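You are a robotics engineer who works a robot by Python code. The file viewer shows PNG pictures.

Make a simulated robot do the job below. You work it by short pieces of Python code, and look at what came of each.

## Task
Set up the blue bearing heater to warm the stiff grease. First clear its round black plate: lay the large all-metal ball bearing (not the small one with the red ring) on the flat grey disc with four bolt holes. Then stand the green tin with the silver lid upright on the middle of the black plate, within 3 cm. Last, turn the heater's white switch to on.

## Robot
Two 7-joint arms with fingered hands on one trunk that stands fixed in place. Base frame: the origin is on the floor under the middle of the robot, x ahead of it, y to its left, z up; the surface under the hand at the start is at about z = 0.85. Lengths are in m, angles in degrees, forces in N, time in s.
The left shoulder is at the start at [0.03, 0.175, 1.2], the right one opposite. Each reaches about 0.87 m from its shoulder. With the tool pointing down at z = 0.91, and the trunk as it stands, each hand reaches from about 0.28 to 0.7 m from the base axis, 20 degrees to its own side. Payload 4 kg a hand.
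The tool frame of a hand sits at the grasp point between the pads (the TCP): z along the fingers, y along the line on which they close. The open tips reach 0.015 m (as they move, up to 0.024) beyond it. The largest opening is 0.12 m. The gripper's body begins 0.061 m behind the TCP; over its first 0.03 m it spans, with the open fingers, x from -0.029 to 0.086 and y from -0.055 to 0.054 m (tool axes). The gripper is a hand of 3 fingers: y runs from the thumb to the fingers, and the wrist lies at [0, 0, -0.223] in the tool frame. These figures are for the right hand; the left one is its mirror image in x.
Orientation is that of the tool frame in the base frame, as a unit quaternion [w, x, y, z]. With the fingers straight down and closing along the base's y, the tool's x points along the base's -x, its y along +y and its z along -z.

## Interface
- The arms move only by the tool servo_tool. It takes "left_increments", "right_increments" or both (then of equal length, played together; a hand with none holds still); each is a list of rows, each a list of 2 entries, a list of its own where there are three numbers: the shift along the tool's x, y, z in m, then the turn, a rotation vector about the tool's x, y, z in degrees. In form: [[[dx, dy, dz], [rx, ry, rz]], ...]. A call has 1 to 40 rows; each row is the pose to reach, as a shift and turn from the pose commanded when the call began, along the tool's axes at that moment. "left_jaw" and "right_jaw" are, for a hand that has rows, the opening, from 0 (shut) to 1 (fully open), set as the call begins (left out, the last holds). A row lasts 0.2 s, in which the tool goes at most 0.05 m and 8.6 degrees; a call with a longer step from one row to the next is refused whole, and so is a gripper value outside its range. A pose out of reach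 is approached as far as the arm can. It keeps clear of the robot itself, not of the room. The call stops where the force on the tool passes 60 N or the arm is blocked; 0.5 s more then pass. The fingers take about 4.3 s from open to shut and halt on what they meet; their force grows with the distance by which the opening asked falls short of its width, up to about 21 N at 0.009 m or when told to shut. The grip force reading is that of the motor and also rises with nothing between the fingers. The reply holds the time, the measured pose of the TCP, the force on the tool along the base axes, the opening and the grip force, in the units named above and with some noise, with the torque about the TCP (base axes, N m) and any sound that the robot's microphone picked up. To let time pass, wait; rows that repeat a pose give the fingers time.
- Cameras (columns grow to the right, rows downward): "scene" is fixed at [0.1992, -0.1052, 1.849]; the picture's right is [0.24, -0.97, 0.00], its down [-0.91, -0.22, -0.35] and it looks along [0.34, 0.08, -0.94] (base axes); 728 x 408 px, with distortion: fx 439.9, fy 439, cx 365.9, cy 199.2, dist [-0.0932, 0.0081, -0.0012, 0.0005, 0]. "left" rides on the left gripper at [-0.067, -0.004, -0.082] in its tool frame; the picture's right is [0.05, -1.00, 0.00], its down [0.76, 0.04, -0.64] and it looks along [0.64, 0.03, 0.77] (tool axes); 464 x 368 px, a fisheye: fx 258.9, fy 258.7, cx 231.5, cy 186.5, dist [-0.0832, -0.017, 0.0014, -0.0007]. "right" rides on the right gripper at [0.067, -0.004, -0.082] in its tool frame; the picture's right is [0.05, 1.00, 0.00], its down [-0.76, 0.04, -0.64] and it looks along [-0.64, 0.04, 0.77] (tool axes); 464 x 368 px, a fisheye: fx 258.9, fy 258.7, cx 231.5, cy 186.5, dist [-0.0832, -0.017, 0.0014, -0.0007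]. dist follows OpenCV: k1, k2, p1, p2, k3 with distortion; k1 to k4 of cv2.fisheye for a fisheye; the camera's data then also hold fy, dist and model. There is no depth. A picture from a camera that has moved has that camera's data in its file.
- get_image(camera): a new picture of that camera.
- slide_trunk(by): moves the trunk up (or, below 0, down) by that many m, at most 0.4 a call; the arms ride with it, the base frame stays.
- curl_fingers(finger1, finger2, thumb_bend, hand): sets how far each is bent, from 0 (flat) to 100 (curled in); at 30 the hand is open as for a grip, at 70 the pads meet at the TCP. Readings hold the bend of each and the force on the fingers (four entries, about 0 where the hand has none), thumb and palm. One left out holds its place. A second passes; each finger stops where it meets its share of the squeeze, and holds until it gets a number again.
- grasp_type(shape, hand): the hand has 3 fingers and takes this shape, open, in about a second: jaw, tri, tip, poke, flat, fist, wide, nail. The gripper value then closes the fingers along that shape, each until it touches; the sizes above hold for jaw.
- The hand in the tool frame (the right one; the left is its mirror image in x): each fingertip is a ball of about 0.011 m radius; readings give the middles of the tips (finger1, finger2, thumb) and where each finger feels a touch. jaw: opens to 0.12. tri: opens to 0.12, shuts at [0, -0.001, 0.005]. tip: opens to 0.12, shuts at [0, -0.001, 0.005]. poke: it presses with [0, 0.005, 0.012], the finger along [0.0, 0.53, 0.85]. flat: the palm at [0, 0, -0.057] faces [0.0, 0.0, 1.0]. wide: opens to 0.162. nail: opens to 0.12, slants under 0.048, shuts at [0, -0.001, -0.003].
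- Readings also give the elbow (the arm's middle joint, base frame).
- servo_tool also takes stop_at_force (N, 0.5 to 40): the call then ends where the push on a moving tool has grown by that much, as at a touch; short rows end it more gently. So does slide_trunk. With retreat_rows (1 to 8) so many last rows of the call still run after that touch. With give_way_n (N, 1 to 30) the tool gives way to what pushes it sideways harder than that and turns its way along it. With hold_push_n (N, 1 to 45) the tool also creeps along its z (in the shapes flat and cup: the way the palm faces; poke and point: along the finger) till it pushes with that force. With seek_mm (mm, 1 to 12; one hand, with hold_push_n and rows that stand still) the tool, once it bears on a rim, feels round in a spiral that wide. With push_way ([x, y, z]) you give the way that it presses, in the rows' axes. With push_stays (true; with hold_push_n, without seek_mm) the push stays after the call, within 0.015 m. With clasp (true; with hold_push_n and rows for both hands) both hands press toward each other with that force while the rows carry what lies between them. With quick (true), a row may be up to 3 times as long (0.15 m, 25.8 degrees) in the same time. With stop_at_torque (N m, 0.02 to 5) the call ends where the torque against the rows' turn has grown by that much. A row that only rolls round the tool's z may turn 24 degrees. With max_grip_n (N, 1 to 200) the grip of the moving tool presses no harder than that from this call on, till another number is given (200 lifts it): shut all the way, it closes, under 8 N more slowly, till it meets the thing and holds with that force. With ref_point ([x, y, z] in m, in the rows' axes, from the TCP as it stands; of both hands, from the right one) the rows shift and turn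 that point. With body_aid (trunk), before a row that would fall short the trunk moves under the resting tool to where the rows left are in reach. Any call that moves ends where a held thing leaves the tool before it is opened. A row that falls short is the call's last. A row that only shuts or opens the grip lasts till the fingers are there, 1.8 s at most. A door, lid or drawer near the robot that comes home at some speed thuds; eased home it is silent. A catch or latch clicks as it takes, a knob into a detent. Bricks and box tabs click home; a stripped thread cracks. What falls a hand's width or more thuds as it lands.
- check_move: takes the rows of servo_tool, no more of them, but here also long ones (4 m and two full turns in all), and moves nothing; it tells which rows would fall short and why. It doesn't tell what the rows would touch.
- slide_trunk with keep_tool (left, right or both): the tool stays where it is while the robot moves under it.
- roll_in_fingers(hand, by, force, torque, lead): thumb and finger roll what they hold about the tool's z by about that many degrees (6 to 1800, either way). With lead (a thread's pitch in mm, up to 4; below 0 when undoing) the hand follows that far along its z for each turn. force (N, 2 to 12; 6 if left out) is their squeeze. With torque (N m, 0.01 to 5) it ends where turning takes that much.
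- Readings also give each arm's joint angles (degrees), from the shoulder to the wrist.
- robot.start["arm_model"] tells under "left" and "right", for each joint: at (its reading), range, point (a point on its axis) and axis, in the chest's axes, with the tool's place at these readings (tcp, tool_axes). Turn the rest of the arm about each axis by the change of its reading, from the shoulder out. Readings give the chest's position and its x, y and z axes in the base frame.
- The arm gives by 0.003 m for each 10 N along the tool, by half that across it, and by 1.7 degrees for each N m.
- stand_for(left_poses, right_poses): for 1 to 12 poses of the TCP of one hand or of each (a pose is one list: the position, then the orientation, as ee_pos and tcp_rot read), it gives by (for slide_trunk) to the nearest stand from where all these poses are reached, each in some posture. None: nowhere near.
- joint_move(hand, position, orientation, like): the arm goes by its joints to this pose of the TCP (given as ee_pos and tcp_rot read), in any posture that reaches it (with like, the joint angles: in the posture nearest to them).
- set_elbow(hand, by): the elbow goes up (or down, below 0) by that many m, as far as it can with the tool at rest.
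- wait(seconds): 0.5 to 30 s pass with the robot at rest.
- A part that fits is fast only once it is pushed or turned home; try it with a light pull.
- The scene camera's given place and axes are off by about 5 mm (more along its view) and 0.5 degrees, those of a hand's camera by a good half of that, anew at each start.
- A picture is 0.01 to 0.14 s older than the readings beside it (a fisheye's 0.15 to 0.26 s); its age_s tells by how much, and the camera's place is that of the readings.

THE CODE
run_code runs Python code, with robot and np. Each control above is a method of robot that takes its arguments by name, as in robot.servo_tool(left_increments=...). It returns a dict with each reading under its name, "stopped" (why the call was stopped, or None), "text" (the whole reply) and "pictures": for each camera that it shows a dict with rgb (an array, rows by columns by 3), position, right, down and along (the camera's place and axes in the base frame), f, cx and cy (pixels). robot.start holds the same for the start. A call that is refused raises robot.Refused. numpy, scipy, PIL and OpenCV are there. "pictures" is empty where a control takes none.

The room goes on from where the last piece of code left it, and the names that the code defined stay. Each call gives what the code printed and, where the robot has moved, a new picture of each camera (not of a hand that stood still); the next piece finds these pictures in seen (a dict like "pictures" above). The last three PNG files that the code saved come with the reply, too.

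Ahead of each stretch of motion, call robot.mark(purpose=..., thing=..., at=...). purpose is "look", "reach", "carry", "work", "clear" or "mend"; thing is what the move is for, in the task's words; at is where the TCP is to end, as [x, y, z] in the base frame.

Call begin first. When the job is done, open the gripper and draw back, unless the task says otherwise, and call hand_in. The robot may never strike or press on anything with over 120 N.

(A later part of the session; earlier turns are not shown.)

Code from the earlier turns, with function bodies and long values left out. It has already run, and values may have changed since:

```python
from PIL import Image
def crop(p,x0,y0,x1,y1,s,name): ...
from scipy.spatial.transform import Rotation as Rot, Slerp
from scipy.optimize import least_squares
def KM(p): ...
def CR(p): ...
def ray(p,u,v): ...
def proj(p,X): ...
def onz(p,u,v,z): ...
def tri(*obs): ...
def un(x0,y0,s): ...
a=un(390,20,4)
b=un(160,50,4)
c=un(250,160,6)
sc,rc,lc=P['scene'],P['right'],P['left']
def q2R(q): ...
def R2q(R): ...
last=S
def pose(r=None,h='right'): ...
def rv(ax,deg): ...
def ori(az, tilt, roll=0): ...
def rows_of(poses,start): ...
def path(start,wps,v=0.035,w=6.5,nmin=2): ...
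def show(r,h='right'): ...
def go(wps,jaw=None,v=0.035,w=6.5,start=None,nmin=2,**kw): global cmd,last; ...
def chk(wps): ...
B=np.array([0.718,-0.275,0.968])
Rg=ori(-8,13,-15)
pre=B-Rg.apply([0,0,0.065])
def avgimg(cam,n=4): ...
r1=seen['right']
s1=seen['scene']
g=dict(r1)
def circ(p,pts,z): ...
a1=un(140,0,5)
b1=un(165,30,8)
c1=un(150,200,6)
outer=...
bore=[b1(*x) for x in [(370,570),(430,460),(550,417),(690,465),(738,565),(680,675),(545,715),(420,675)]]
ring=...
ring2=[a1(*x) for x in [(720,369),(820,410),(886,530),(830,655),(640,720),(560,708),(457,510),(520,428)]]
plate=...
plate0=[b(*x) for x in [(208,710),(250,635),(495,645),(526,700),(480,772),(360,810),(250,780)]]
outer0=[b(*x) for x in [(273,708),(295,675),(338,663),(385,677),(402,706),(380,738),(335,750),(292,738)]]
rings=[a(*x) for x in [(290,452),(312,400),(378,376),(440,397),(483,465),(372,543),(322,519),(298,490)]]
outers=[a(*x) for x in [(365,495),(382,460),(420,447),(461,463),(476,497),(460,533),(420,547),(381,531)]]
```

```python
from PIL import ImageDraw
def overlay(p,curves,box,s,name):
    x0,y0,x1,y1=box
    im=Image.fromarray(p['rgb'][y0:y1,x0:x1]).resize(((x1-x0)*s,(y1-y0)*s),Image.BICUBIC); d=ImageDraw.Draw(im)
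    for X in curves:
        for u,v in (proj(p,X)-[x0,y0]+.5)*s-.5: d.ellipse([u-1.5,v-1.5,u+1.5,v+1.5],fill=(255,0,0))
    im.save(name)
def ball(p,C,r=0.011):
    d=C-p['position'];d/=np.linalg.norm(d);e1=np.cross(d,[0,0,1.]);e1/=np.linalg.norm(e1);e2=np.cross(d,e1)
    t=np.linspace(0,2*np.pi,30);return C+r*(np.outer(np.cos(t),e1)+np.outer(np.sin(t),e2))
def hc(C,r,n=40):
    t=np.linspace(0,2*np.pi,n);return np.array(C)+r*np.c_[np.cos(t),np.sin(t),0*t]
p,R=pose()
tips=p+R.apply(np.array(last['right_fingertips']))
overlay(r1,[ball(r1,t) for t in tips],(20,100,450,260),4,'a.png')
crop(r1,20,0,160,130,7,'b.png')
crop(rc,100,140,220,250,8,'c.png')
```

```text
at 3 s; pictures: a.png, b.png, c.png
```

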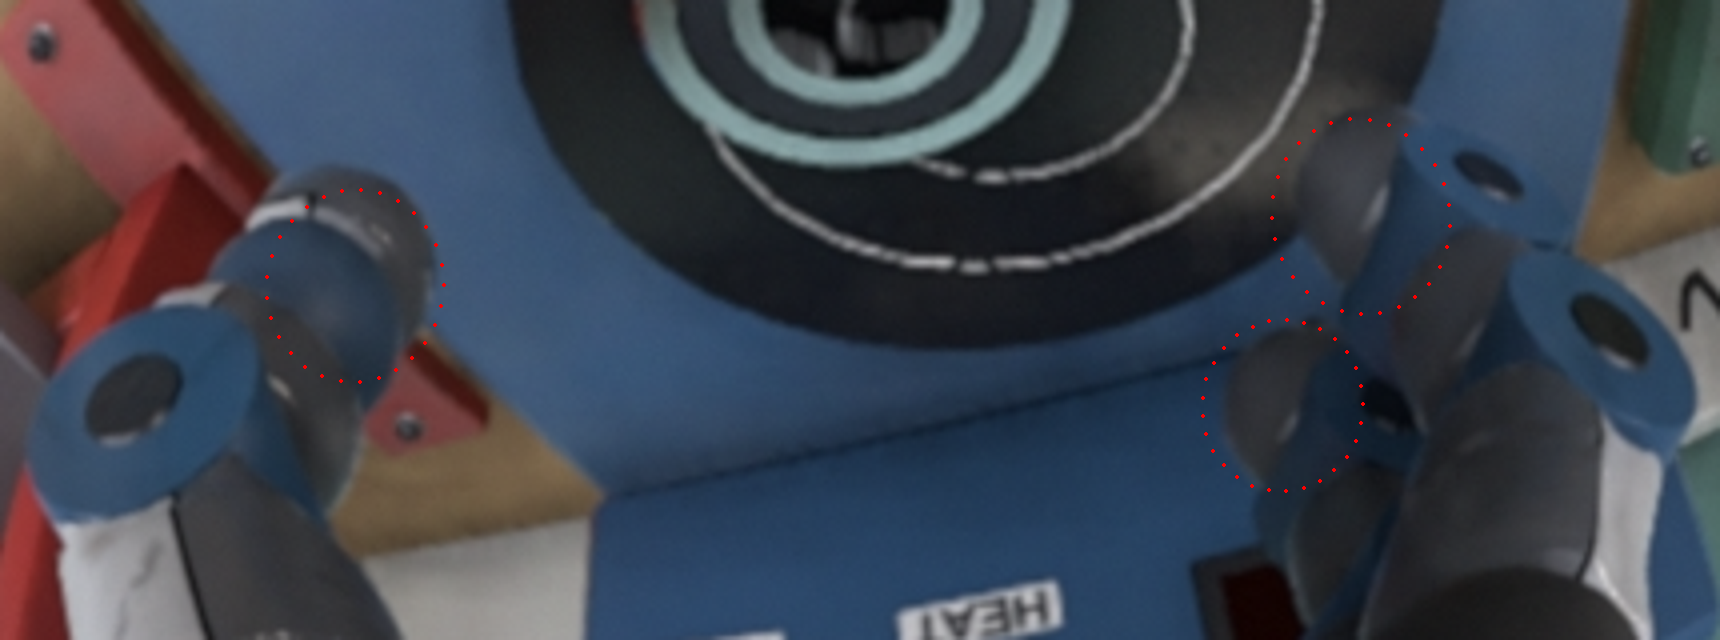

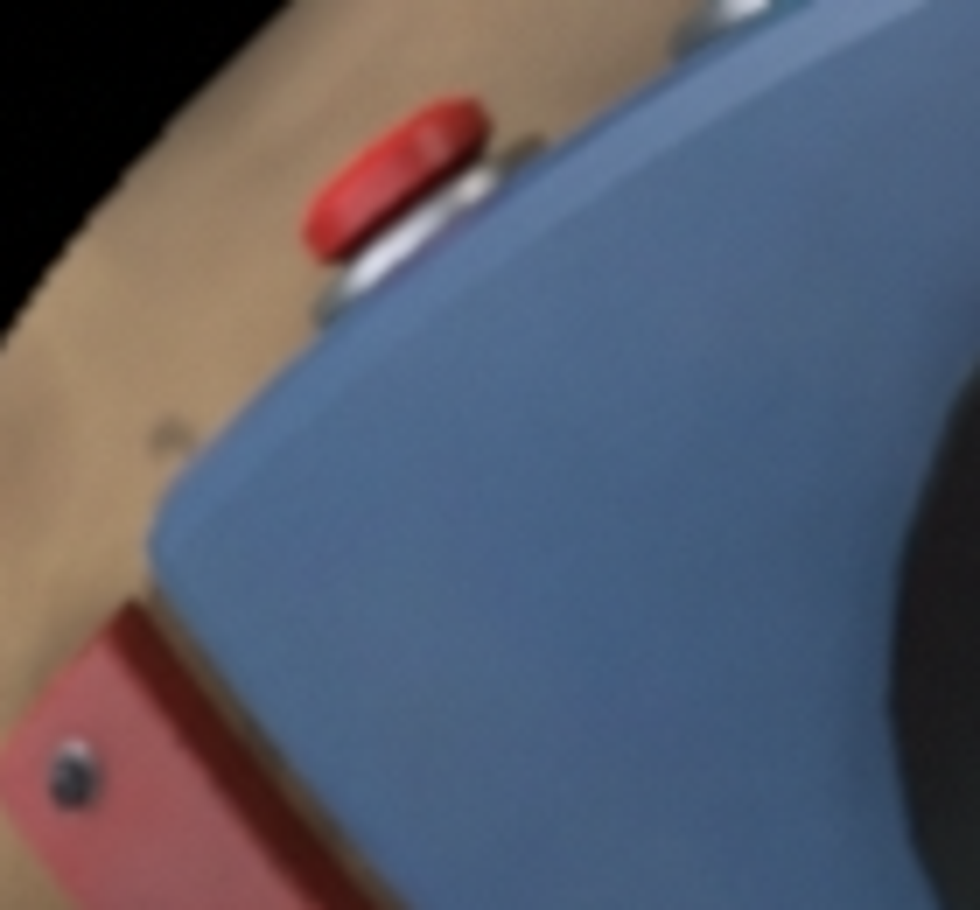

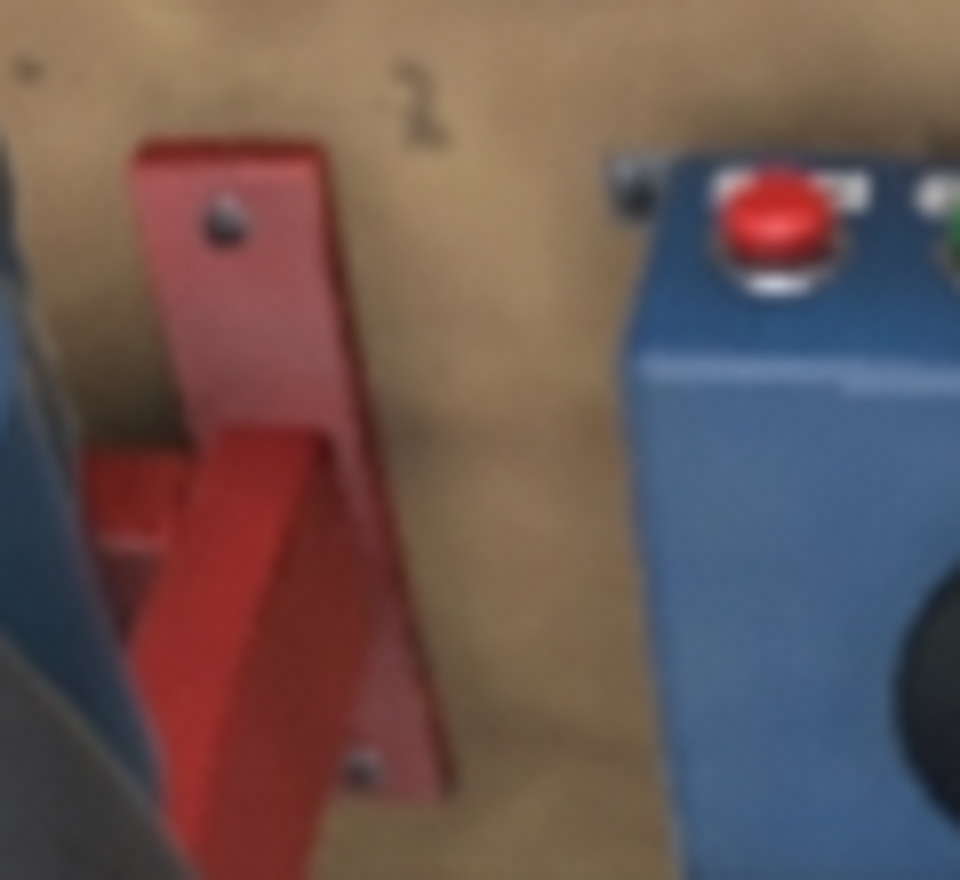

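```python
crop(s1,540,100,640,230,8,'a.png')
crop(rc,310,80,464,260,6,'b.png')
crop(lc,370,30,464,110,10,'c.png')
```

```text
at 3 s; pictures: a.png, b.png, c.png
```

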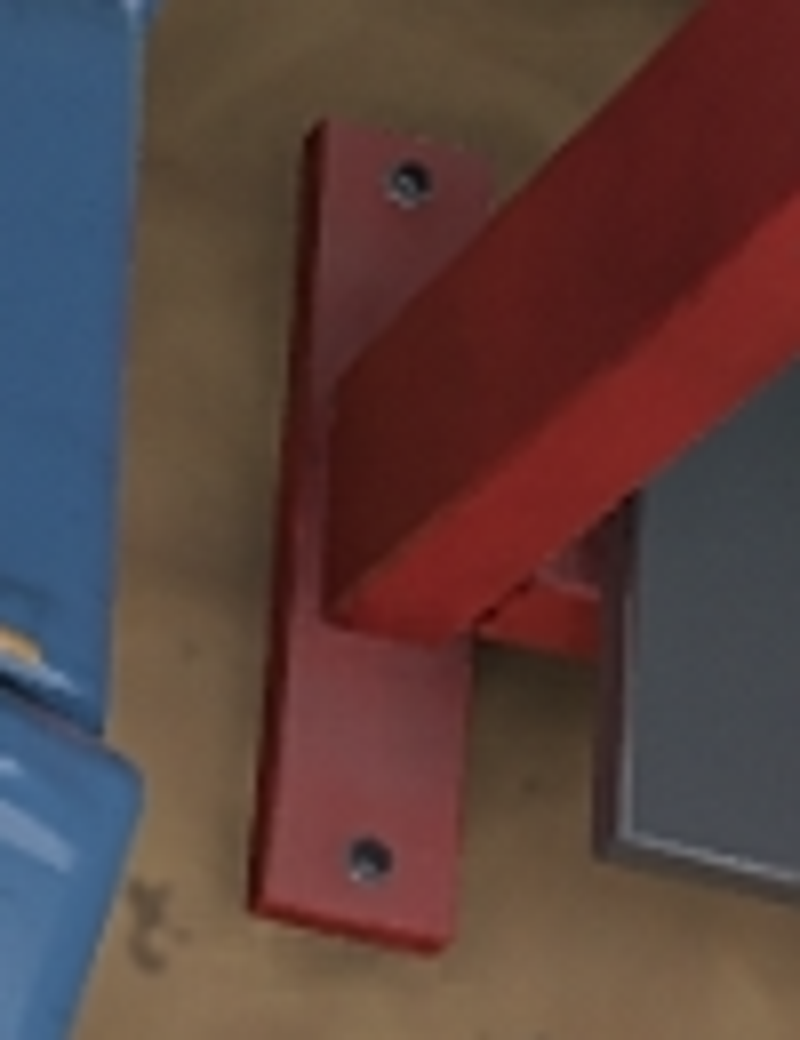

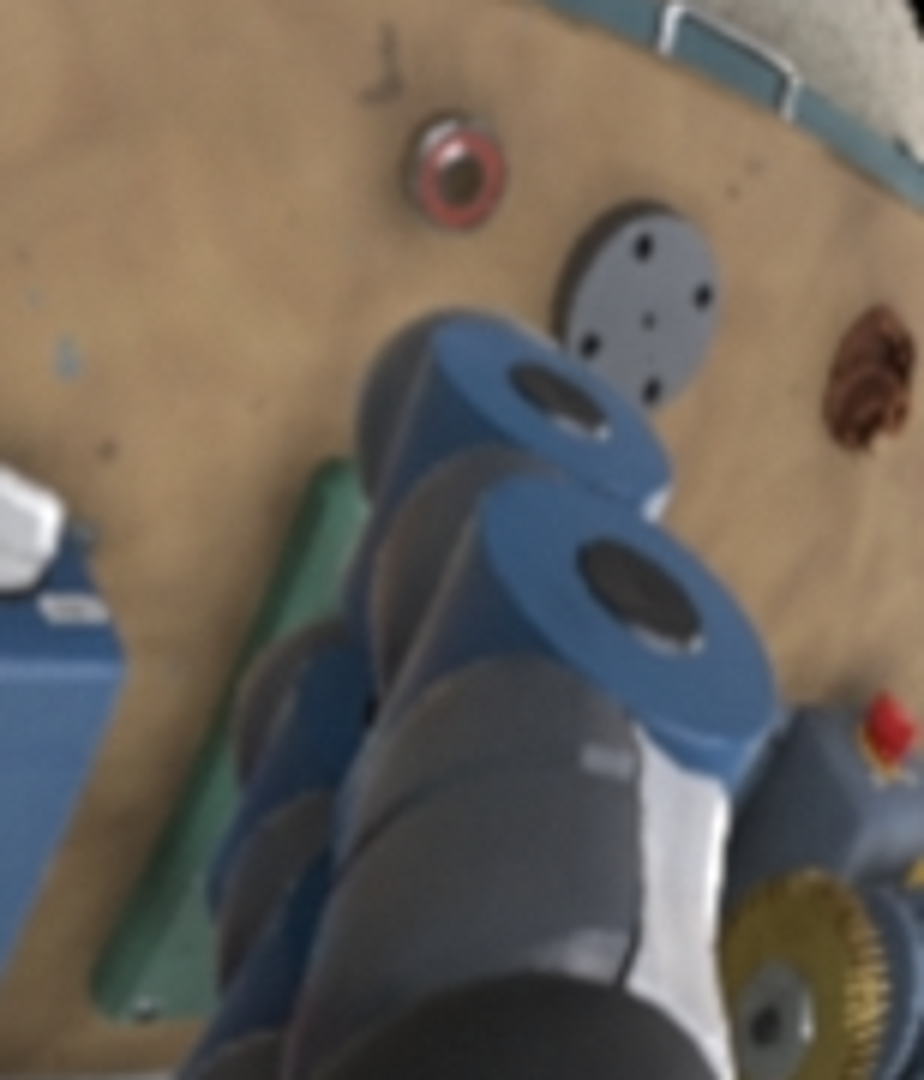

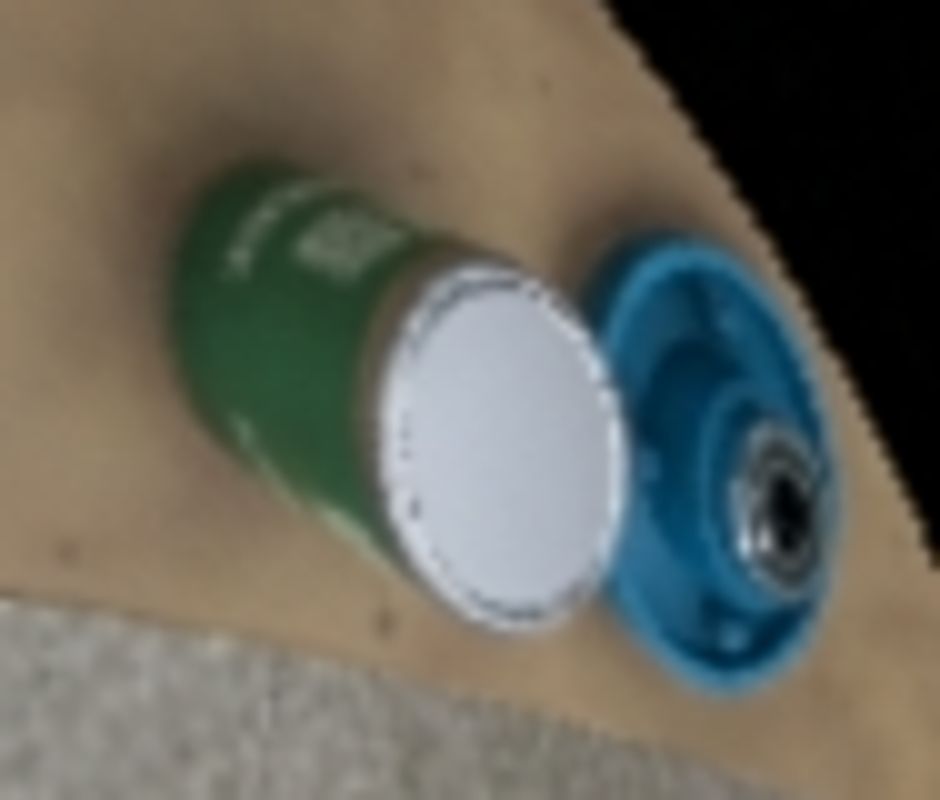

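```python
sA=un(540,100,8);rB=un(310,80,6);lC=un(370,30,10);r1A=un(20,100,4);r1B=un(20,0,7);rC=un(100,140,8);sD=un(200,0,5);lD=un(160,0,6)
V={'s':(sc,0),'r0':(rc,1),'r1':(r1,1),'l':(lc,2)}
PT={
'bolt1':{'s':sA(369,860),'r0':rC(227,221),'r1':r1B(75,775)},
'bolt2':{'s':sA(408,183),'r0':rC(362,768),'r1':r1A(407,426)},
'bolt3':{'s':sD(922,356),'r0':rB(143,1010),'r1':r1A(1699,152)},
'heat':{'s':a(503,266),'r0':b(280,906),'r1':c1(690,328)},
'ready':{'s':a(624,292),'r0':b(158,899),'r1':c1(275,395)},
'red':{'s':a(533,726),'r0':rC(777,217),'r1':r1B(396,178)},
'spotA':{'s':sA(147,895),'r0':rC(425,132),'r1':r1B(172,437)},
'backR':{'s':a(648,357),'r0':b(105,825),'r1':c1(128,148)},
'disc':{'s':c(256,258),'r0':rB(648,320),'l':lD(267,193)},
'd1':{'s':c(234,174),'r0':rB(653,390),'l':lD(194,106)},
'd2':{'s':c(346,232),'r0':rB(590,344),'l':lD(375,128)},
'd3':{'s':c(279,343),'r0':rB(644,247),'l':lD(340,285)},
'd4':{'s':c(165,284),'r0':rB(703,296),'l':lD(163,262)},
'small':{'s':c(543,417),'r0':rB(460,180),'l':lD(707,287)},
'spotB':{'s':c(94,401),'r0':rB(734,189),'l':lD(132,404)},
'spotC':{'s':a(367,789),'r0':b(310,345)},
'spotD':{'s':a(72,735),'r0':b(645,357)},
'spotE':{'s':a(41,668),'r0':b(672,419)},
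'spotF':{'r0':b(310,13),'l':lC(384,622),'s':a(341,1076)},
}
CI={
'bearing':({'s':outers,'r0':outer0,'r1':outer},[0.705,-0.27,0.975,0.031]),
'ring':({'s':rings,'r1':ring},[0.735,-0.25,0.957,0.056]),
'plate':({'s':[a(*x) for x in [(236,455),(270,380),(380,335),(480,372),(530,475)]],'r0':plate0[:1]+plate0[3:],'r1':plate},[0.735,-0.25,0.957,0.085]),
'tin':({'s':[a(*x) for x in [(238,900),(260,850),(316,827),(372,850),(394,902),(372,958),(316,979),(260,955)]],'r0':[b(*x) for x in [(314,225),(345,160),(420,131),(495,158),(527,222),(495,293),(418,325),(345,297)]],'l':[lC(*x) for x in [(378,430),(405,310),(480,261),(570,310),(630,460),(600,580),(520,633),(425,580)]]},[0.472,-0.26,0.945,0.041]),
}
def adj(p,e):
    q=dict(p);M=CR(p);q['position']=p['position']+M@e[:3];M=M@Rot.from_rotvec(e[3:6]).as_matrix()
    q['right'],q['down'],q['along']=M.T;return q
def BA():
    names=list(PT);cn=list(CI);vn=list(V)
    x0=np.r_[np.zeros(18+3*len(vn)),np.concatenate([tri(*[(V[k][0],*uv) for k,uv in PT[n].items()])[0] for n in names]),np.concatenate([CI[n][1] for n in cn])]
    o=18+3*len(vn)
    def cams(x): return {k:adj(p,x[6*i:6*i+6]+np.r_[0,0,0,x[18+3*j:21+3*j]]) for j,(k,(p,i)) in enumerate(V.items())}
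    def f(x):
        C=cams(x);res=[x[:18]/np.r_[.004,.004,.007,[.007]*3,[.0025]*3,[.005]*3,[.0025]*3,[.005]*3],x[18:o]/0.0015]
        for j,n in enumerate(names):
            for k,uv in PT[n].items(): res.append((proj(C[k],x[o+3*j:o+3+3*j])[0]-uv)/0.4)
        for j,n in enumerate(cn):
            q=x[o+3*len(names)+4*j:][:4]
            for k,pts in CI[n][0].items():
                X=np.array([onz(C[k],u,v,q[2]) for u,v in pts]);res.append((np.linalg.norm(X-q[:3],axis=1)-q[3])/np.linalg.norm(q[:3]-C[k]['position'])*C[k]['f']/0.8)
        return np.concatenate(res)
    s=least_squares(f,x0,x_scale=0.01,loss='soft_l1');x=s.x
    sd=np.sqrt(np.diag(np.linalg.inv(s.jac.T@s.jac)))
    print('rms',np.sqrt(np.mean(s.fun**2)),np.abs(s.fun).max());print(x[:18].reshape(3,6))
    out={}
    for j,n in enumerate(names): out[n]=x[o+3*j:o+3+3*j];print(n,out[n],sd[o+3*j:o+3+3*j])
    for j,n in enumerate(cn): i=o+3*len(names)+4*j;out[n]=x[i:i+4];print(n,out[n],sd[i:i+4])
    return out,x[:18].reshape(3,6),cams(x)
O,E,C=BA()
```

```text
rms 1.1617858869994087 14.84727031741766
[[-0.0022  0.0009  0.005  -0.0043 -0.0017  0.0016]
 [-0.0032  0.0011  0.0029 -0.0032  0.0039 -0.0028]
 [-0.0004  0.0019 -0.0014 -0.0006  0.0031 -0.002 ]]
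bolt1 [ 0.6532 -0.5327  0.868 ] [0.0024 0.0026 0.0036]
bolt2 [ 0.8895 -0.5311  0.8716] [0.0034 0.0028 0.0039]
bolt3 [0.899  0.0216 0.8897] [0.0035 0.003  0.0038]
heat [ 0.8437 -0.2926  1.0101] [0.0027 0.0023 0.003 ]
ready [ 0.8443 -0.3626  1.0097] [0.0026 0.0023 0.003 ]
red [ 0.6117 -0.3676  0.9134] [0.0022 0.0022 0.0031]
spotA [ 0.6222 -0.4672  0.8655] [0.0025 0.0025 0.0035]
backR [ 0.8491 -0.3983  0.9528] [0.0033 0.0025 0.0034]
disc [0.4998 0.1531 0.8631] [0.0029 0.0031 0.0048]
d1 [0.5317 0.172  0.8642] [0.003  0.0032 0.005 ]
d2 [0.5185 0.1211 0.8632] [0.0029 0.0029 0.0047]
d3 [0.4677 0.1338 0.8641] [0.0029 0.003  0.0046]
d4 [0.4807 0.1851 0.8634] [0.003  0.0033 0.0049]
small [0.4646 0.026  0.8596] [0.0028 0.0027 0.0043]
spotB [0.4314 0.2024 0.8471] [0.0031 0.0034 0.0051]
spotC [ 0.5761 -0.2924  0.8504] [0.0033 0.0024 0.0057]
spotD [ 0.5685 -0.1136  0.8482] [0.0029 0.0026 0.0048]
spotE [ 0.607  -0.0862  0.8467] [0.003  0.0026 0.0048]
spotF [ 0.404  -0.3043  0.8464] [0.0025 0.0025 0.0046]
bearing [ 0.7052 -0.2727  0.9761  0.0312] [0.0024 0.0022 0.0033 0.0004]
ring [ 0.7341 -0.2526  0.9593  0.0551] [0.0026 0.0022 0.0034 0.0008]
plate [ 0.7333 -0.2527  0.9585  0.0838] [0.0025 0.0022 0.0033 0.001 ]
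tin [ 0.4743 -0.2585  0.9366  0.0418] [0.0024 0.0023 0.0036 0.0004]
at 3 s; pictures: none, as the robot has not moved
```

```python
B=np.array([0.7045,-0.2722,0.977])
for t in [7,8,9,10]:
    R=ori(-8,t,-20)
    print(t); chk([(B,R),(B+[-0.012,0,0.05],R)])
Rg=ori(-8,9,-20)
for az in [-8,15,30]:
    Rd=ori(az,9,-20)
    print(az); chk([(B,Rg),(B+[-0.012,0,0.05],Rg),((0.53,-0.06,1.01),ori((az-8)/2,9,-20)),((0.5,0.153,0.93),Rd),((0.5,0.153,0.882),Rd)])
print(tri((r1,455,190),(sc,*sD(905,205))))
for z in [1.1,1.2,1.3,1.4]: print(onz(sc,*sD(705,95),z),onz(sc,*sD(510,280),z))
```

```text
7
right hand would fall short: row 1, 2 (row 1: the arm is stretched; short by 0.018 m and 3.0 degrees; another posture of the arm reaches the last pose; with body_aid the robot looks for a place from which the rows are in reach)
right fingertips at the last pose, as now bent (base frame): [[0.705, -0.217, 1.023], [0.732, -0.231, 1.026], [0.666, -0.323, 1.022]]
8
right hand would fall short: row 1 (row 1: the arm is stretched; short by 0.009 m and 1.0 degrees; another posture of the arm reaches the last pose; with body_aid the robot looks for a place from which the rows are in reach)
right fingertips at the last pose, as now bent (base frame): [[0.705, -0.217, 1.023], [0.732, -0.231, 1.027], [0.666, -0.323, 1.022]]
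9
every row is in reach
right fingertips at the last pose, as now bent (base frame): [[0.705, -0.217, 1.023], [0.732, -0.231, 1.028], [0.666, -0.323, 1.021]]
10
every row is in reach
right fingertips at the last pose, as now bent (base frame): [[0.706, -0.217, 1.023], [0.732, -0.231, 1.028], [0.666, -0.323, 1.021]]
-8
right hand would fall short: row 4, 5 (row 4: the arm would meet the other arm; short by 0.184 m and 0.0 degrees; another posture of the arm reaches the last pose; with body_aid the robot looks for a place from which the rows are in reach)
right fingertips at the last pose, as now bent (base frame): [[0.513, 0.208, 0.876], [0.539, 0.194, 0.88], [0.473, 0.101, 0.874]]
15
right hand would fall short: row 4, 5 (row 4: the arm would meet the other arm; short by 0.174 m and 9.0 degrees; another posture of the arm reaches the last pose; with body_aid the robot looks for a place from which the rows are in reach)
right fingertips at the last pose, as now bent (base frame): [[0.49, 0.209, 0.875], [0.519, 0.206, 0.88], [0.495, 0.095, 0.874]]
30
right hand would fall short: row 4, 5 (row 4: the arm would meet the other arm; short by 0.165 m and 13.0 degrees; another posture of the arm reaches the last pose; with body_aid the robot looks for a place from which the rows are in reach)
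right fingertips at the last pose, as now bent (base frame): [[0.475, 0.204, 0.875], [0.504, 0.209, 0.88], [0.51, 0.096, 0.874]]
(array([0.9556, 0.039 , 0.9543]), [[0.8, -2.3], [1.2, -1.2]])
[0.8673 0.116  1.1   ] [0.7511 0.1693 1.1   ]
[0.7781 0.0864 1.2   ] [0.6774 0.1326 1.2   ]
[0.6889 0.0569 1.3   ] [0.6037 0.096  1.3   ]
[0.5997 0.0274 1.4   ] [0.53   0.0593 1.4   ]
at 3 s; pictures: scene
```

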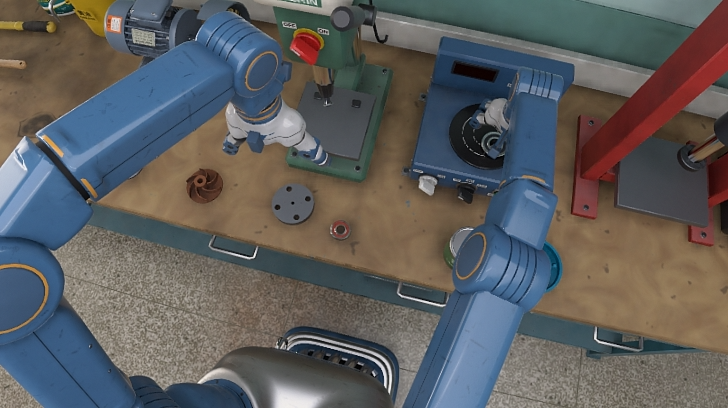

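```python
Rg=ori(-8,10,-18)
B=np.array([0.7043,-0.2724,0.979])
robot.mark(purpose='reach',thing='large all-metal ball bearing',at=B.tolist())
r=go([(B+[0,0,0.02],Rg),(B,Rg)],jaw=0.68,v=0.006,stop_at_force=2.5)
```

```text
stopped None t 6.3
  ee_pos [0.7047, -0.2742, 0.978]
  tcp_rot [0.09, 0.223, 0.971, 0.008]
  ft_force [0.0, -0.6, 0.3]
  torque [0.0, -0.03, -0.01]
  grip_width 0.0822
  grasp_force 0.0
  finger forces [0.0, 0.0, 0.0, 0.0, 0.0, 0.1]
  fingertips [[0.0149, 0.051, 0.0051], [-0.0145, 0.0509, 0.0049], [0.0001, -0.0527, 0.0047]]
  joint angles [7.6, 75.8, -1.8, 23.8, -19.2, 67.7, -68.5]
  elbow [0.3566, -0.2322, 1.2263]
  chest [-0.0003, 0.0, 1.1996]
  * right joints allow a turn about the tool's z of [250.0, -100.0]
at 6 s; pictures: scene, right
```

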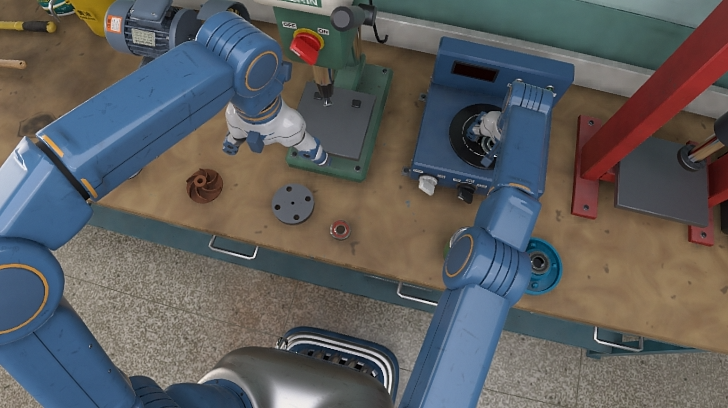

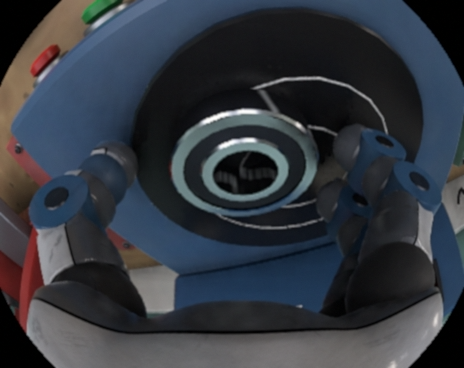

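```python
r2=seen['right'];r2a=adj(r2,E[1])
overlay(r2a,[hc(O['bearing'][:3],0.031),hc(O['ring'][:3],O['ring'][3]),hc(O['plate'][:3],O['plate'][3],80)],(100,0,440,260),4,'a.png')
```

```text
at 6 s; pictures: a.png
```

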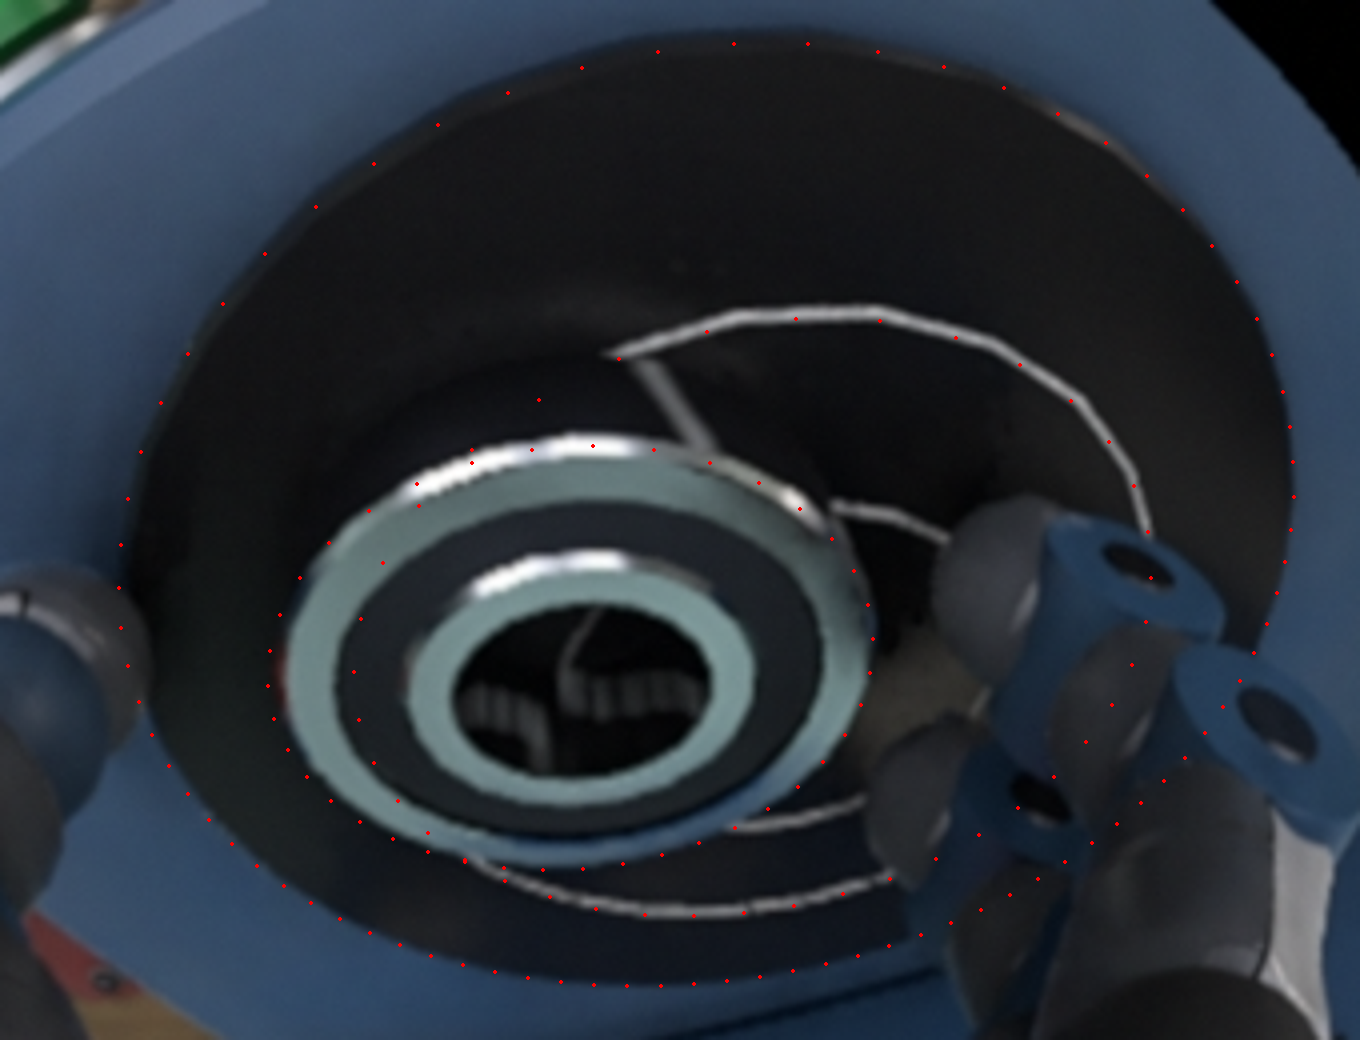

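```python
r=go([((0.7048,-0.2718,0.976),Rg),((0.7048,-0.2716,0.969),Rg)],v=0.0015,stop_at_force=1.5)
```

```text
stopped stopped in row 6 (right hand): the force on the tool changed by as much as was asked; the commanded pose now lies on the row's line, as far along as the tool got t 8.0
  ee_pos [0.7036, -0.2699, 0.9755]
  tcp_rot [0.086, 0.223, 0.971, 0.006]
  ft_force [0.4, -0.2, 1.2]
  torque [0.03, -0.02, -0.01]
  grip_width 0.0822
  grasp_force 0.1
  finger forces [1.1, 0.0, 0.0, 0.1, 0.1, 0.0]
  fingertips [[0.0149, 0.051, 0.0051], [-0.0145, 0.0509, 0.0049], [0.0001, -0.0527, 0.0047]]
  joint angles [7.4, 77.4, -1.8, 21.3, -19.1, 69.2, -68.6]
  elbow [0.3606, -0.2287, 1.2212]
  chest [-0.0004, -0.0001, 1.1996]
  * right_touch [[0.0225, 0.0532, 0.0169], None, None]
  * right joints allow a turn about the tool's z of [240.0, -100.0]
  * stopped in row 6 (right hand) the force on the tool changed by as much as was asked; the commanded pose now lies on the row's line, as far along as the tool got
at 8 s; pictures: scene, right
```

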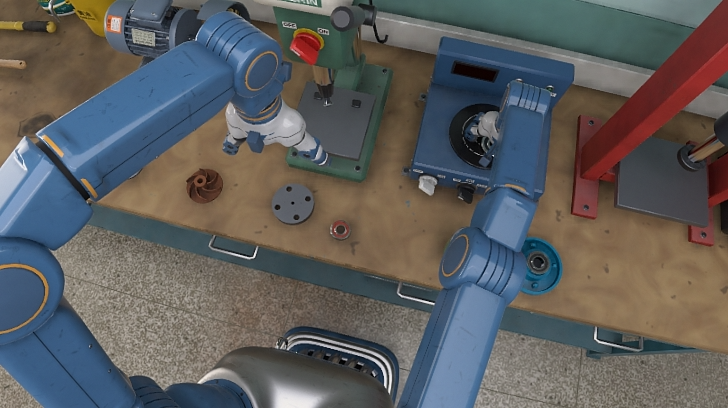

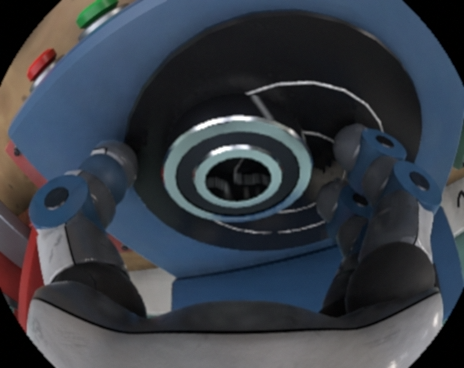

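```python
p,R=pose(); print('plate z',p+R.apply(last['right_touch'][0]))
last=robot.servo_tool(right_increments=[[[0,0,-0.0007],[0,0,0]]]*5,right_jaw=0.38)
show(last)
```

```text
plate z [ 0.7095 -0.2127  0.9578]
stopped None t 9.9
  ee_pos [0.7021, -0.2756, 0.9758]
  tcp_rot [0.084, 0.225, 0.971, 0.003]
  ft_force [-4.4, -7.5, -0.5]
  torque [-0.07, 0.09, -0.08]
  grip_width 0.054
  grasp_force 19.8
  finger forces [6.0, 5.6, 0.2, 0.0, 20.2, 0.0]
  fingertips [[0.0159, 0.0333, 0.004], [-0.0168, 0.0326, 0.0042], [-0.0009, -0.0414, 0.0031]]
  joint angles [7.6, 77.5, -2.0, 20.8, -19.4, 69.8, -68.5]
  elbow [0.3609, -0.2295, 1.2161]
  chest [0.0005, -0.0015, 1.1994]
  * left_mean force [-0.27, 0.08, -0.25]
  * right_mean force [-4.52, -7.43, 0.33]
  * right_touch [[0.0129, 0.027, 0.0063], [-0.0114, 0.0257, 0.005], [-0.0014, -0.0383, 0.0098]]
  * right joints allow a turn about the tool's z of [240.0, -100.0]
at 10 s; pictures: scene, right
```

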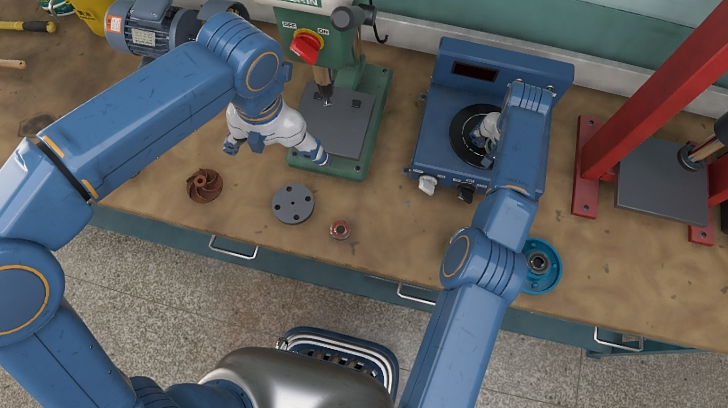

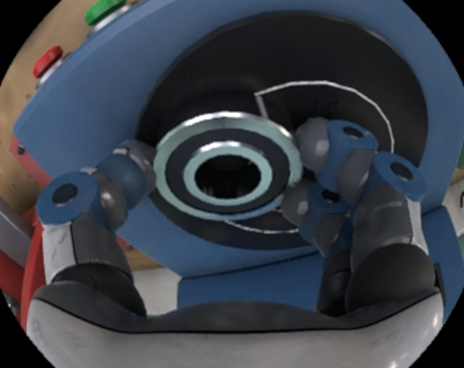

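```python
robot.mark(purpose='carry',thing='large all-metal ball bearing',at=[0.5,0.153,0.882])
p,R=pose()
r=go([(p+[-0.002,0,0.012],R),(p+[-0.015,0.003,0.045],R)],v=0.009)
```

```text
stopped None t 12.2
  ee_pos [0.6896, -0.2698, 1.0205]
  tcp_rot [0.086, 0.222, 0.971, 0.007]
  ft_force [-0.9, -0.6, -3.5]
  torque [-0.02, 0.02, -0.05]
  grip_width 0.0527
  grasp_force 15.8
  finger forces [6.2, 6.0, 0.0, 0.1, 12.7, 0.0]
  fingertips [[0.0166, 0.0359, 0.005], [-0.0162, 0.0361, 0.0055], [0.0011, -0.0374, 0.003]]
  joint angles [5.5, 65.3, -2.4, 38.4, -19.7, 65.0, -65.6]
  elbow [0.3452, -0.24, 1.289]
  chest [0.0015, 0.0004, 1.2001]
  * right_touch [[0.0107, 0.0287, 0.0043], [-0.0122, 0.029, 0.0057], [0.0017, -0.0295, 0.0045]]
  * right joints allow a turn about the tool's z of [250.0, -110.0]
at 12 s; pictures: scene, right
```

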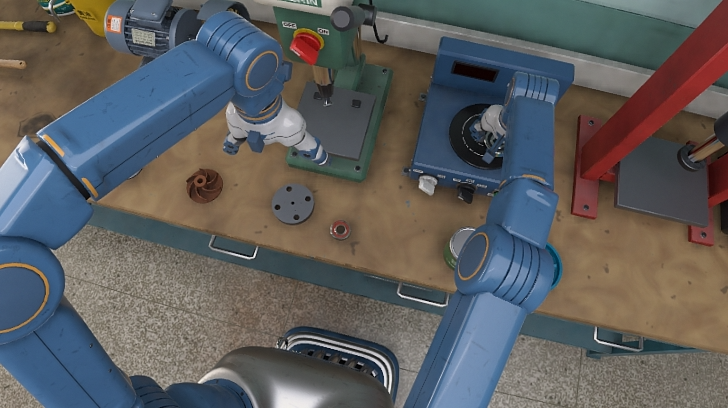

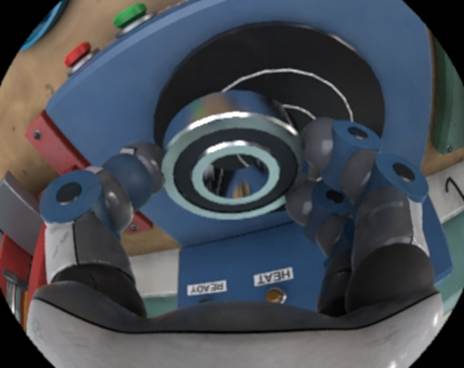

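```python
st=pose(); Rd=rv([0,0,1],24)*st[1]
D=np.array([0.4998,0.1531,0.8635])
pp=path(st,[((0.545,-0.09,1.02),rv([0,0,1],11)*st[1]),((0.503,0.11,0.975),rv([0,0,1],22)*st[1]),((0.499,0.153,0.925),Rd)],v=0.03)
sl=pose(h='left')
def lerp_path(st,p1,R1,n,n_tot):
    s=Slerp([0,1],Rot.concatenate([st[1],R1]));out=[]
    for i in range(n_tot):
        t=min(1,(i+1)/n);t=t*t*(3-2*t);out.append((st[0]+(np.array(p1)-st[0])*t,s(t)))
    return out
for tgt in [(0.42,0.28,1.235),(0.39,0.34,1.235)]:
    pl=lerp_path(sl,tgt,sl[1],11,len(pp))
    print(len(pp),robot.check_move(right_increments=rows_of(pp,st),left_increments=rows_of(pl,sl))['text'])
```

```text
19 every row is in reach
left fingertips at the last pose, as now bent (base frame): [[0.435, 0.352, 1.23], [0.405, 0.352, 1.23], [0.42, 0.209, 1.232]]
right fingertips at the last pose, as now bent (base frame): [[0.486, 0.192, 0.92], [0.518, 0.191, 0.925], [0.499, 0.118, 0.921]]
19 every row is in reach
left fingertips at the last pose, as now bent (base frame): [[0.405, 0.412, 1.23], [0.375, 0.412, 1.23], [0.39, 0.269, 1.232]]
right fingertips at the last pose, as now bent (base frame): [[0.486, 0.192, 0.92], [0.518, 0.191, 0.925], [0.499, 0.118, 0.921]]
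at 12 s; pictures: scene
```

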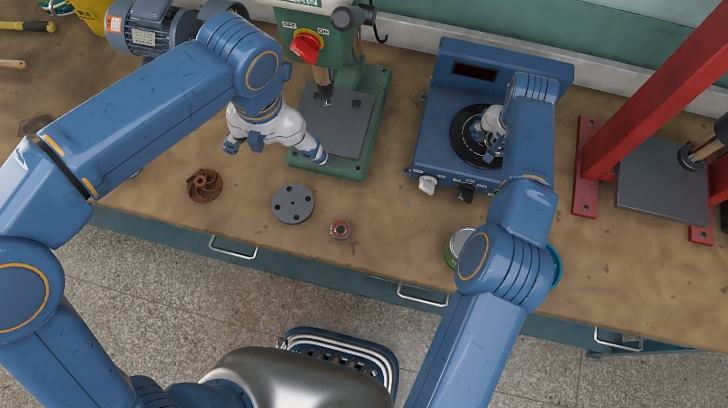

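```python
robot.mark(purpose='carry',thing='large all-metal ball bearing',at=[0.5,0.153,0.882])
last=robot.servo_tool(right_increments=rows_of(pp,st),left_increments=rows_of(pl,sl))
show(last);print(last['left_ee_pos'],last['left_ft_force'])
```

```text
stopped None t 16.6
  ee_pos [0.5001, 0.1559, 0.924]
  tcp_rot [0.082, 0.018, 0.996, 0.025]
  ft_force [0.2, 0.1, -2.4]
  torque [0.03, -0.02, 0.0]
  grip_width 0.0529
  grasp_force 16.2
  finger forces [7.6, 7.2, 0.1, 0.0, 13.7, 0.0]
  fingertips [[0.0166, 0.0358, 0.0038], [-0.016, 0.0358, 0.0046], [0.0011, -0.0374, 0.003]]
  joint angles [-34.6, 69.9, -2.4, 78.5, -29.7, 36.9, -31.1]
  elbow [0.294, -0.0284, 1.3386]
  chest [0.0012, 0.0007, 1.2001]
  * right_touch [[0.0115, 0.0296, 0.0037], [-0.012, 0.0283, 0.0057], [0.0009, -0.0282, 0.0035]]
  * left joints allow a turn about the tool's z of [250.0, -90.0]
  * right joints allow a turn about the tool's z of [260.0, -160.0]
[0.3896, 0.3417, 1.2337] [-0.1, -0.2, -0.3]
at 17 s; pictures: scene, right, left
```

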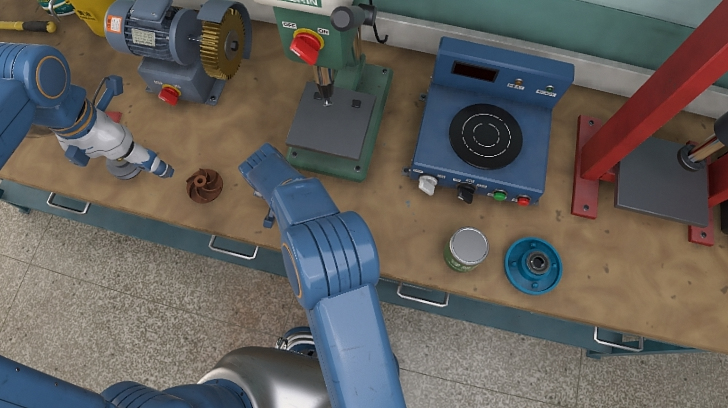

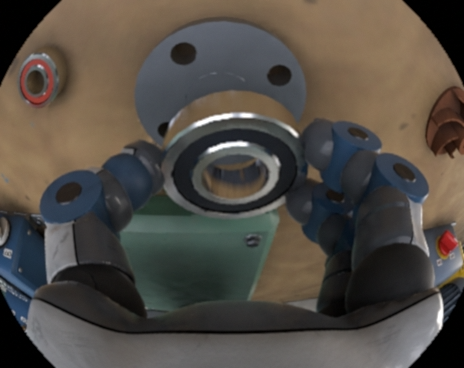

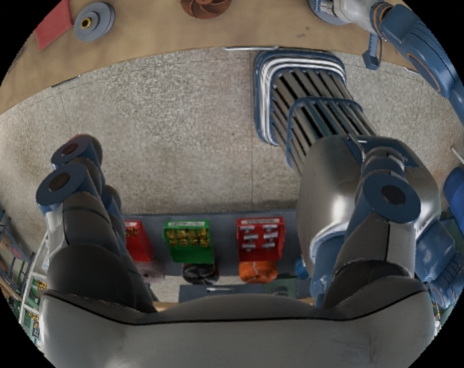

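```python
r3=seen['right'];r3a=adj(r3,E[1]);s3=seen['scene']
p,R=pose()
overlay(r3a,[hc(D,0.05),hc(p+[0.001,0,-0.001],0.031),np.array([O[k] for k in ['d1','d2','d3','d4','small']])],(120,0,340,240),5,'a.png')
```

```text
at 17 s; pictures: a.png
```

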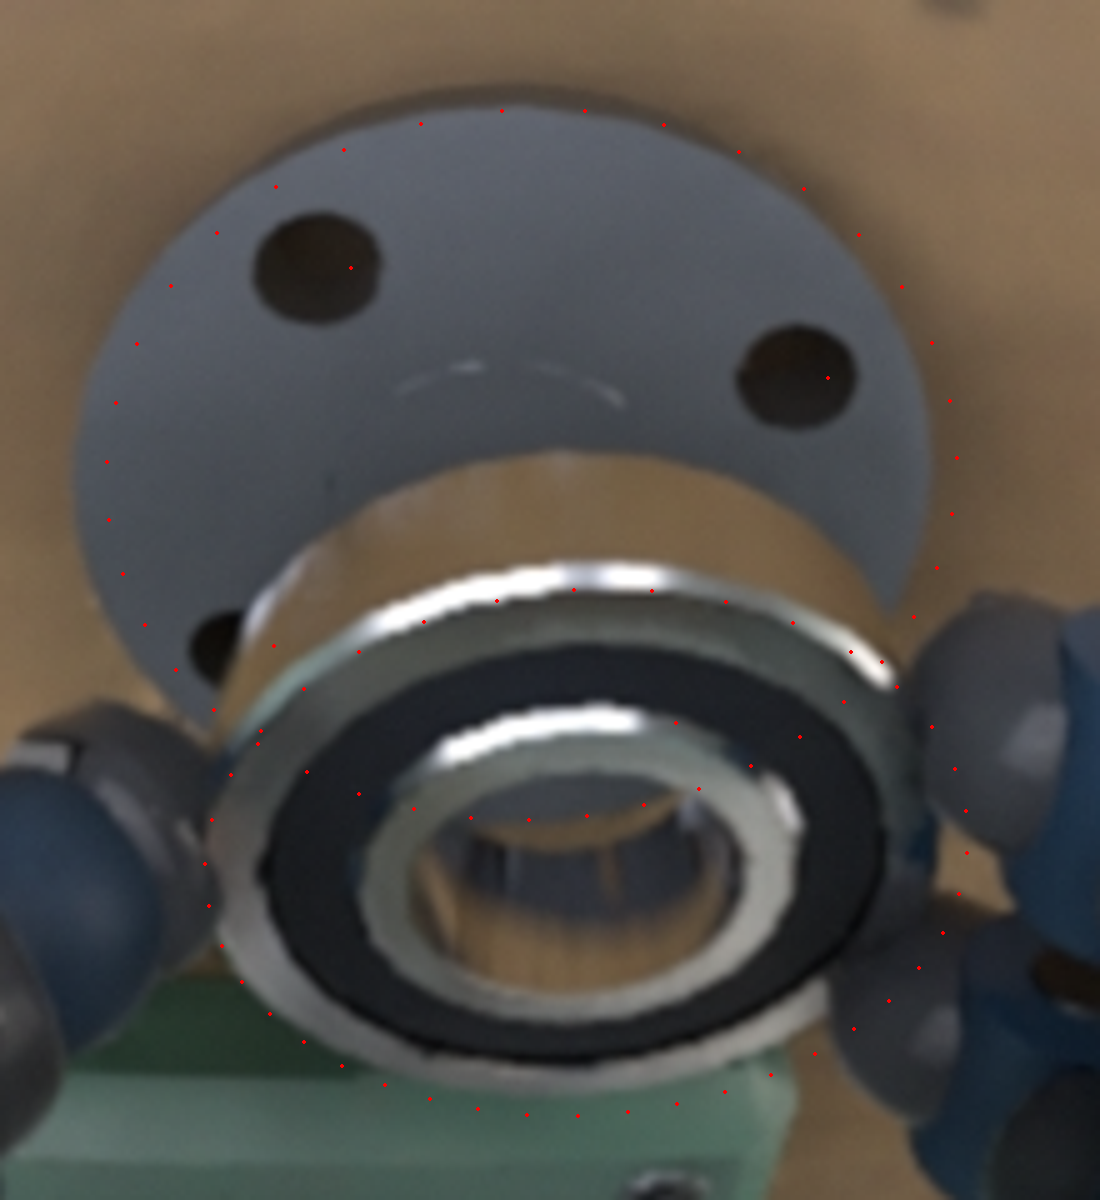

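```python
robot.mark(purpose='carry',thing='large all-metal ball bearing',at=[0.4995,0.1505,0.881])
r=go([((0.4995,0.1508,0.895),Rd),((0.4995,0.1505,0.874),Rd)],start=pp[-1],v=0.0035,stop_at_force=2.5)
```

```text
stopped stopped in row 14 (right hand): the force on the tool changed by as much as was asked; the commanded pose now lies on the row's line, as far along as the tool got t 19.9
  ee_pos [0.5004, 0.154, 0.8855]
  tcp_rot [0.082, 0.017, 0.996, 0.025]
  ft_force [0.4, -0.2, -2.6]
  torque [-0.03, 0.01, 0.02]
  grip_width 0.0522
  grasp_force 15.5
  finger forces [7.5, 7.0, 0.0, 0.1, 13.8, 0.0]
  fingertips [[0.0158, 0.0352, 0.0041], [-0.0165, 0.0345, 0.0038], [-0.0004, -0.0387, 0.0028]]
  joint angles [-33.9, 74.3, -3.5, 77.1, -30.5, 33.6, -30.5]
  elbow [0.3053, -0.0214, 1.3136]
  chest [0.001, 0.0007, 1.2001]
  * right_touch [[0.0108, 0.0286, 0.0053], [-0.012, 0.0273, 0.0065], [0.0004, -0.03, 0.0056]]
  * right joints allow a turn about the tool's z of [260.0, -160.0]
  * stopped in row 14 (right hand) the force on the tool changed by as much as was asked; the commanded pose now lies on the row's line, as far along as the tool got
at 20 s; pictures: scene, right
```

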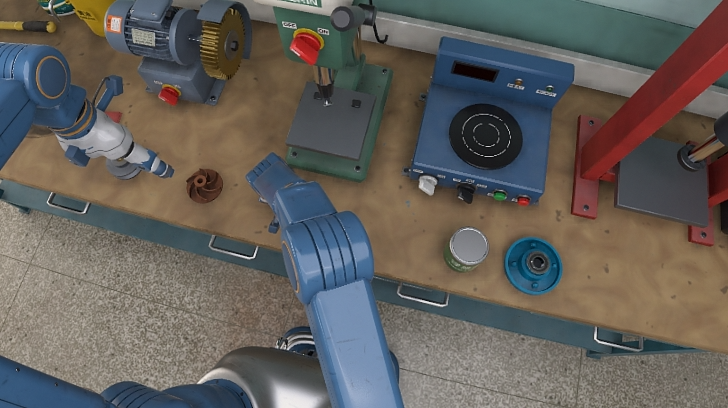

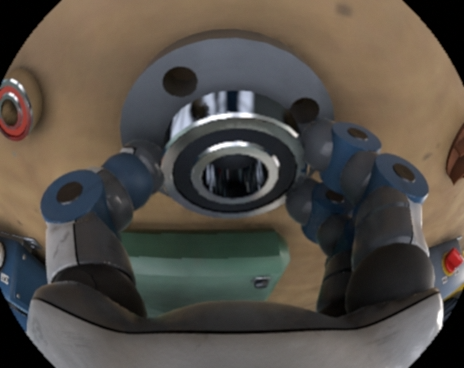

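```python
p,R=pose()
r=go([(p+[0,-0.001,-0.007],R)],v=0.0012,stop_at_force=4)
```

```text
stopped stopped in row 4 (right hand): the force on the tool changed by as much as was asked; the commanded pose now lies on the row's line, as far along as the tool got t 21.3
  ee_pos [0.5, 0.154, 0.8853]
  tcp_rot [0.082, 0.018, 0.996, 0.022]
  ft_force [-0.1, 0.2, -1.6]
  torque [-0.09, 0.0, -0.04]
  grip_width 0.0523
  grasp_force 16.0
  finger forces [7.3, 7.0, 0.1, 0.0, 14.2, 0.0]
  fingertips [[0.0158, 0.0363, 0.0039], [-0.0165, 0.0345, 0.0038], [-0.0004, -0.0387, 0.0028]]
  joint angles [-34.0, 74.4, -3.6, 77.0, -30.5, 33.9, -30.4]
  elbow [0.305, -0.0246, 1.3154]
  chest [0.0013, 0.0, 1.199]
  * right_touch [[0.0112, 0.0294, 0.0044], [-0.0123, 0.0273, 0.006], [0.0029, -0.0309, 0.0063]]
  * right joints allow a turn about the tool's z of [260.0, -160.0]
  * stopped in row 4 (right hand) the force on the tool changed by as much as was asked; the commanded pose now lies on the row's line, as far along as the tool got
at 21 s; pictures: scene
```

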